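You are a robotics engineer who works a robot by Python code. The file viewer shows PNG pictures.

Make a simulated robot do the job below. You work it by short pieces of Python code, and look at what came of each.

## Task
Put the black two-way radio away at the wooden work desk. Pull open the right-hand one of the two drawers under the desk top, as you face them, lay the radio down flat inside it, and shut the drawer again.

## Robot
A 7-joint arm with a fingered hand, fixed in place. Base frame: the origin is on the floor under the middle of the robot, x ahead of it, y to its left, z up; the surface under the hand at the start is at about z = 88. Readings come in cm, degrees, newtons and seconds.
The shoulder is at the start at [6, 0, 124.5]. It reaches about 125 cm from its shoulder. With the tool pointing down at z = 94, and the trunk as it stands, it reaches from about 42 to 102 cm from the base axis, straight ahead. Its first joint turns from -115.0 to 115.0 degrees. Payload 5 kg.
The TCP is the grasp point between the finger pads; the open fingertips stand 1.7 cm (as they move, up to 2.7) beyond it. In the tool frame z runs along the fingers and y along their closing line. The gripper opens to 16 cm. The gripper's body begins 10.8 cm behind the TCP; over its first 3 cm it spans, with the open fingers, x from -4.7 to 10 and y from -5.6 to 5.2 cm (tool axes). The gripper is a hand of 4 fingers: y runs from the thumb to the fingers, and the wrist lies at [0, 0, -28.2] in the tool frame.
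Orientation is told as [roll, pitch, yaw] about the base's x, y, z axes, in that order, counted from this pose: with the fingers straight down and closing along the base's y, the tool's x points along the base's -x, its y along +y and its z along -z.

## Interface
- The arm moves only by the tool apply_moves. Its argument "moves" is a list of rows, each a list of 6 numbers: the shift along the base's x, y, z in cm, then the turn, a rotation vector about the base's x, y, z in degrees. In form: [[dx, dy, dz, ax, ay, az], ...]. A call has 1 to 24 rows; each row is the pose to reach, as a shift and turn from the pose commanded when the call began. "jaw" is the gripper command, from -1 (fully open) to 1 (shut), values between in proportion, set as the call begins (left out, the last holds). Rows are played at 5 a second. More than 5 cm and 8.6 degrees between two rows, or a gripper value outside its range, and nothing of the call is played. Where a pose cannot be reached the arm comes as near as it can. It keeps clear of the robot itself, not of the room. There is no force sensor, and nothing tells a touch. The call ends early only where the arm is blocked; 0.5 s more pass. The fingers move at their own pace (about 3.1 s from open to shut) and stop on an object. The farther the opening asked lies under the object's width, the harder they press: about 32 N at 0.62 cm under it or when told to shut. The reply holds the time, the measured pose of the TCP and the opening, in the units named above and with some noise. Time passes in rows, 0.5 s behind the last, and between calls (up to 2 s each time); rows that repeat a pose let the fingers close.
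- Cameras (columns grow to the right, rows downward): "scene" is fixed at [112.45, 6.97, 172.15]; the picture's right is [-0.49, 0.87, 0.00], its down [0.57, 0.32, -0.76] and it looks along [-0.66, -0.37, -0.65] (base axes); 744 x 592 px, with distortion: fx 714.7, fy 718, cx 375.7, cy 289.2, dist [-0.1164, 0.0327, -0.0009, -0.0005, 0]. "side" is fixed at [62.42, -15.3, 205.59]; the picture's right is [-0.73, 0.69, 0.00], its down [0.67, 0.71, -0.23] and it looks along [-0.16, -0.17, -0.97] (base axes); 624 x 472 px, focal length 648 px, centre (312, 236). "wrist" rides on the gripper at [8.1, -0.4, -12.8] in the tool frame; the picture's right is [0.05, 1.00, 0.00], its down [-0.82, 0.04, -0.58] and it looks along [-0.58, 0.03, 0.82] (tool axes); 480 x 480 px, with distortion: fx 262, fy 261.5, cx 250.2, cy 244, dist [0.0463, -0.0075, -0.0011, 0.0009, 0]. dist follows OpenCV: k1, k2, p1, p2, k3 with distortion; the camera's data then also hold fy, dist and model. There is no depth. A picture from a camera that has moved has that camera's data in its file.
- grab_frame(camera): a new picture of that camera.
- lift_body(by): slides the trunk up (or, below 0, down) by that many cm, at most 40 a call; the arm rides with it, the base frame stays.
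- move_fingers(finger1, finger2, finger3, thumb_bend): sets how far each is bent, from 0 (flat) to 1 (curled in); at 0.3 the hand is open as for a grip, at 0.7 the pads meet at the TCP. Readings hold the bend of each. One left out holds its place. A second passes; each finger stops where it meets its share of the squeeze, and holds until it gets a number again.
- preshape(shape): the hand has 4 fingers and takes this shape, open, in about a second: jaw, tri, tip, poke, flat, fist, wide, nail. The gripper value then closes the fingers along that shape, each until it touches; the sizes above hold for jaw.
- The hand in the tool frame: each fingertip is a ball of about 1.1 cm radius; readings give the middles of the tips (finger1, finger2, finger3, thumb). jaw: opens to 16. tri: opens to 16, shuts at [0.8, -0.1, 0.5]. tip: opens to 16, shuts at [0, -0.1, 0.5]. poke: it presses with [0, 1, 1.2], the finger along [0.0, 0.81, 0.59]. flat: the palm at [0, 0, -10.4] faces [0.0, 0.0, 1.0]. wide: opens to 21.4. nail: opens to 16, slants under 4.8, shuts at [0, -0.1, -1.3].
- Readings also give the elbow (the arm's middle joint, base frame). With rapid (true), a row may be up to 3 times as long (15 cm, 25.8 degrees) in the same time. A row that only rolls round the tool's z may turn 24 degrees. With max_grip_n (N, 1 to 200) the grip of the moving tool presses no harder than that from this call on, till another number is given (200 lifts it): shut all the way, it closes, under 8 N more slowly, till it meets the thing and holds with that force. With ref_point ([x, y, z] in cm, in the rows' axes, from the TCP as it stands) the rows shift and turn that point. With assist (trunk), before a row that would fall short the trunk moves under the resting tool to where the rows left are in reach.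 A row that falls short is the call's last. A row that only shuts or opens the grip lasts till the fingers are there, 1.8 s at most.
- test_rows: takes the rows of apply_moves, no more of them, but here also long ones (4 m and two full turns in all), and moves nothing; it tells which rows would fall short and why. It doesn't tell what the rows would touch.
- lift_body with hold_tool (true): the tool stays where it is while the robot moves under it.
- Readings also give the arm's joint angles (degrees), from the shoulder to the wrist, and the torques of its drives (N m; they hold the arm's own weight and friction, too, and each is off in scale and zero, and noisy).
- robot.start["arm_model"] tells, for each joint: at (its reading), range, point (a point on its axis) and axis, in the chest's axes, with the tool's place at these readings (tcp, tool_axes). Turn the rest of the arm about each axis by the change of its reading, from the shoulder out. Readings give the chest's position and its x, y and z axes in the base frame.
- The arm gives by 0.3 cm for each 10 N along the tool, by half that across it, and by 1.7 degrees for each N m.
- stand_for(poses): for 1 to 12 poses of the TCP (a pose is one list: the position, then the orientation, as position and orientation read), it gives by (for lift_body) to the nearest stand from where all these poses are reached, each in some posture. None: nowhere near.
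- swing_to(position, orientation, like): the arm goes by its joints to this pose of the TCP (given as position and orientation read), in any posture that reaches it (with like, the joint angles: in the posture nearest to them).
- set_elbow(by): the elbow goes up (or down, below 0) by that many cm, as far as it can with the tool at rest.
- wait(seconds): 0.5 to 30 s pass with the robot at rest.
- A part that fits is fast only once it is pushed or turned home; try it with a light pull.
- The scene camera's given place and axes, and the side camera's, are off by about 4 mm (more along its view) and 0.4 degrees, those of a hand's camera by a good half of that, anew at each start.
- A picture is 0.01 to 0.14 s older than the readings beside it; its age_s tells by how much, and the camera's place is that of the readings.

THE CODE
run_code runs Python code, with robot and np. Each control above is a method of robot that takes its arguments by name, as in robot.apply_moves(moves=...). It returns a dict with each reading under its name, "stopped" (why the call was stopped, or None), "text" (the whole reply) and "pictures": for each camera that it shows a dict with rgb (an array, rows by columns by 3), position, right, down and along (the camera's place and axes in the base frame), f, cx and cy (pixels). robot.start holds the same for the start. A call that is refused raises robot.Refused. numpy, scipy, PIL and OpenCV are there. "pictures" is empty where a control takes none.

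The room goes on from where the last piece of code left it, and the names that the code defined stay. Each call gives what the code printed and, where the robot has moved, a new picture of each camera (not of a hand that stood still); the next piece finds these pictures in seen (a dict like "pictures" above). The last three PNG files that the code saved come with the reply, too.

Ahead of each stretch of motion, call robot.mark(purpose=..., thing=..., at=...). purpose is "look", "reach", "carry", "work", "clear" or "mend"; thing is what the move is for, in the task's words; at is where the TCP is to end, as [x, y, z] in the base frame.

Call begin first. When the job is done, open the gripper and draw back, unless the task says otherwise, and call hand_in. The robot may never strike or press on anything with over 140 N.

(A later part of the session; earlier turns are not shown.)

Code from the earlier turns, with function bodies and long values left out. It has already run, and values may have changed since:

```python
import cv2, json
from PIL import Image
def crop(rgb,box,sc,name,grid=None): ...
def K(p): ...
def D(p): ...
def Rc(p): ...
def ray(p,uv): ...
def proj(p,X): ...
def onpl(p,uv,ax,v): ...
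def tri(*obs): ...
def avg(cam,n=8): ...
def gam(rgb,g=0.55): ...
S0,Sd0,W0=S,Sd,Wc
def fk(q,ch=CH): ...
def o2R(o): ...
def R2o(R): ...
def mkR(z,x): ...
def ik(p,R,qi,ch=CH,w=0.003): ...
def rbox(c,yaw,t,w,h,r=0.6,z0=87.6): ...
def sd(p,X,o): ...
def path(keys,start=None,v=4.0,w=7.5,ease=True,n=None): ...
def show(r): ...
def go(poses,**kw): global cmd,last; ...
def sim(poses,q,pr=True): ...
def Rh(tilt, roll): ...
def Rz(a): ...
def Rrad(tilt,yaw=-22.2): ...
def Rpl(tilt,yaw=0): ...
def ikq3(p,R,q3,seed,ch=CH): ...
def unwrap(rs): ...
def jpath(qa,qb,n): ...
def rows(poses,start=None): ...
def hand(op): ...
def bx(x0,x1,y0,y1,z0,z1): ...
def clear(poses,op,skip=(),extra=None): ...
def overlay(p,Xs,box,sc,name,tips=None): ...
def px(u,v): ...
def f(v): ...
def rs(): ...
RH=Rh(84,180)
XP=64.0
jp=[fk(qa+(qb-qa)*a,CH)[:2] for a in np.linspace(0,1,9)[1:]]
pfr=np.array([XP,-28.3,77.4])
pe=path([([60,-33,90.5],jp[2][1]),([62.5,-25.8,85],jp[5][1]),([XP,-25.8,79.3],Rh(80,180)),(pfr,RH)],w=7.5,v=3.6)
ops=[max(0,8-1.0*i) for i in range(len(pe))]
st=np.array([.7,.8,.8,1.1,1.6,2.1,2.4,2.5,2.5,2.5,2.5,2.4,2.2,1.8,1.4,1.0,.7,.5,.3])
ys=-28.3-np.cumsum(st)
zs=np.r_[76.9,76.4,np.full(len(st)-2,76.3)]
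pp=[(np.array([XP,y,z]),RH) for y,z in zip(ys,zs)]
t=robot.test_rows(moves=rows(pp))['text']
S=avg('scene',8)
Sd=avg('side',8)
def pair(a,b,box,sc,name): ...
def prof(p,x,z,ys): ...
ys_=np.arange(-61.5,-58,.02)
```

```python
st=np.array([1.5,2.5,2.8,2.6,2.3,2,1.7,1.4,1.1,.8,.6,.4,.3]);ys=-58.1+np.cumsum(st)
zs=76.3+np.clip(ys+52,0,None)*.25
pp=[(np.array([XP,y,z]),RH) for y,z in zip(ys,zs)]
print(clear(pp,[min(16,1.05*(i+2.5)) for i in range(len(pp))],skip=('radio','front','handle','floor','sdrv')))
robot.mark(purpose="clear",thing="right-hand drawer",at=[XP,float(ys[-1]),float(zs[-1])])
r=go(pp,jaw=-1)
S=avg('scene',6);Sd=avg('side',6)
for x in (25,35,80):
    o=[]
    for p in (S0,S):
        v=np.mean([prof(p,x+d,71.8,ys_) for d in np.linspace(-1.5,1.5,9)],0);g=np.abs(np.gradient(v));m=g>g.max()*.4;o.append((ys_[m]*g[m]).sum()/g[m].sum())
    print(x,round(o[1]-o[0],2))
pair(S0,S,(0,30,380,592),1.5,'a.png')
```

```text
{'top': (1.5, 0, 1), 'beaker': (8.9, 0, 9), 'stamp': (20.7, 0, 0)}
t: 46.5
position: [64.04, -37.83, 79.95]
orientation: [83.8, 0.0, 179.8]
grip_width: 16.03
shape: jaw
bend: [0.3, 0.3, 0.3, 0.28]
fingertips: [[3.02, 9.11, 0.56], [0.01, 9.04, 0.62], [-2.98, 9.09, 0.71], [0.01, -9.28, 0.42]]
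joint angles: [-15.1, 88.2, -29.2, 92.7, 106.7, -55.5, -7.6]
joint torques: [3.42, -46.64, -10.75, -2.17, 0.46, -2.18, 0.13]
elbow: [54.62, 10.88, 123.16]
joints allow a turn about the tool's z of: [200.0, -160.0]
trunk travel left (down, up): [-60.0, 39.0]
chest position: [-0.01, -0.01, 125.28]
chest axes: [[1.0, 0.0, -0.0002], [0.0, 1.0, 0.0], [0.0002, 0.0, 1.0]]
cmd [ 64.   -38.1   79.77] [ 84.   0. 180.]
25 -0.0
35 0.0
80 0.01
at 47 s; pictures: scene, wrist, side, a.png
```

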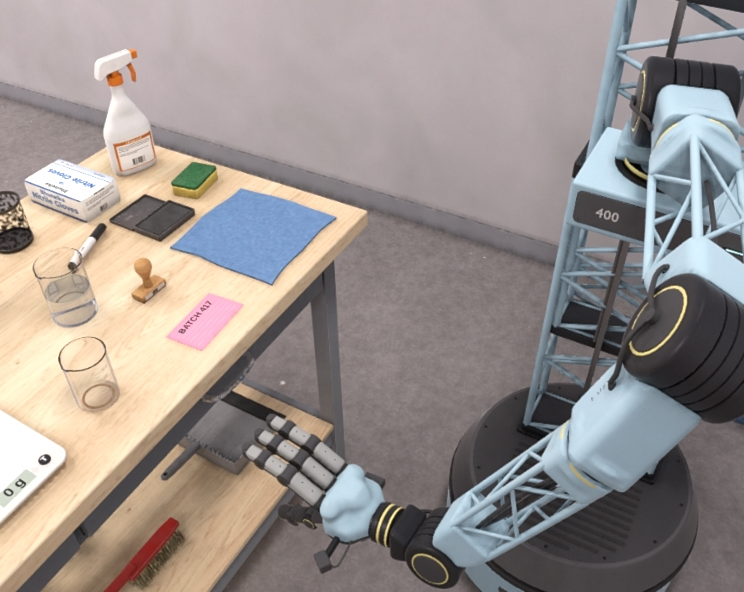

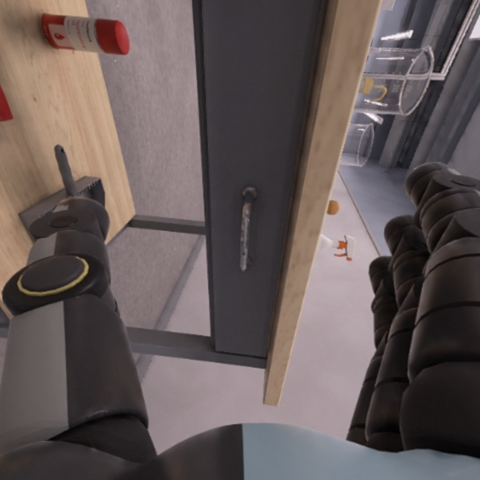

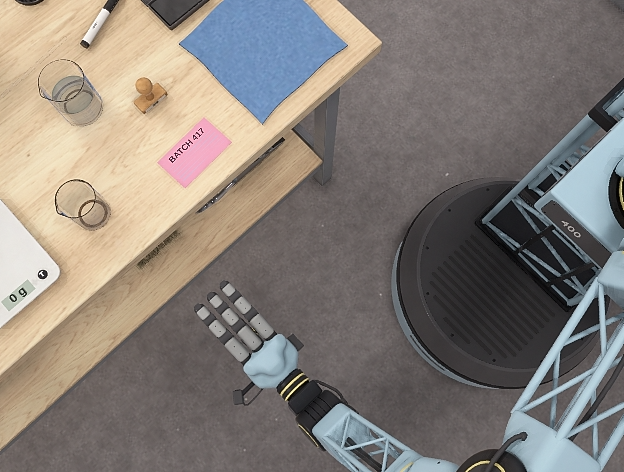

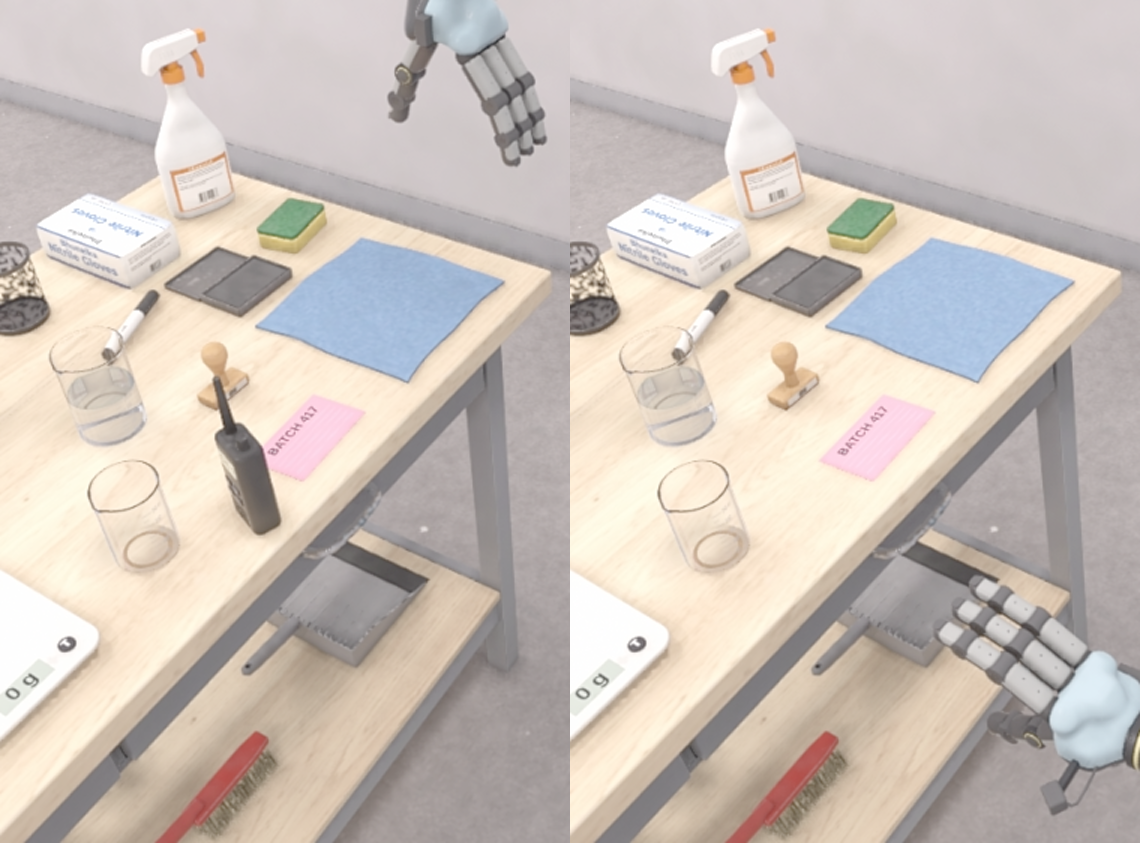

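Request:
hand_in()

```text
Handed in.
```

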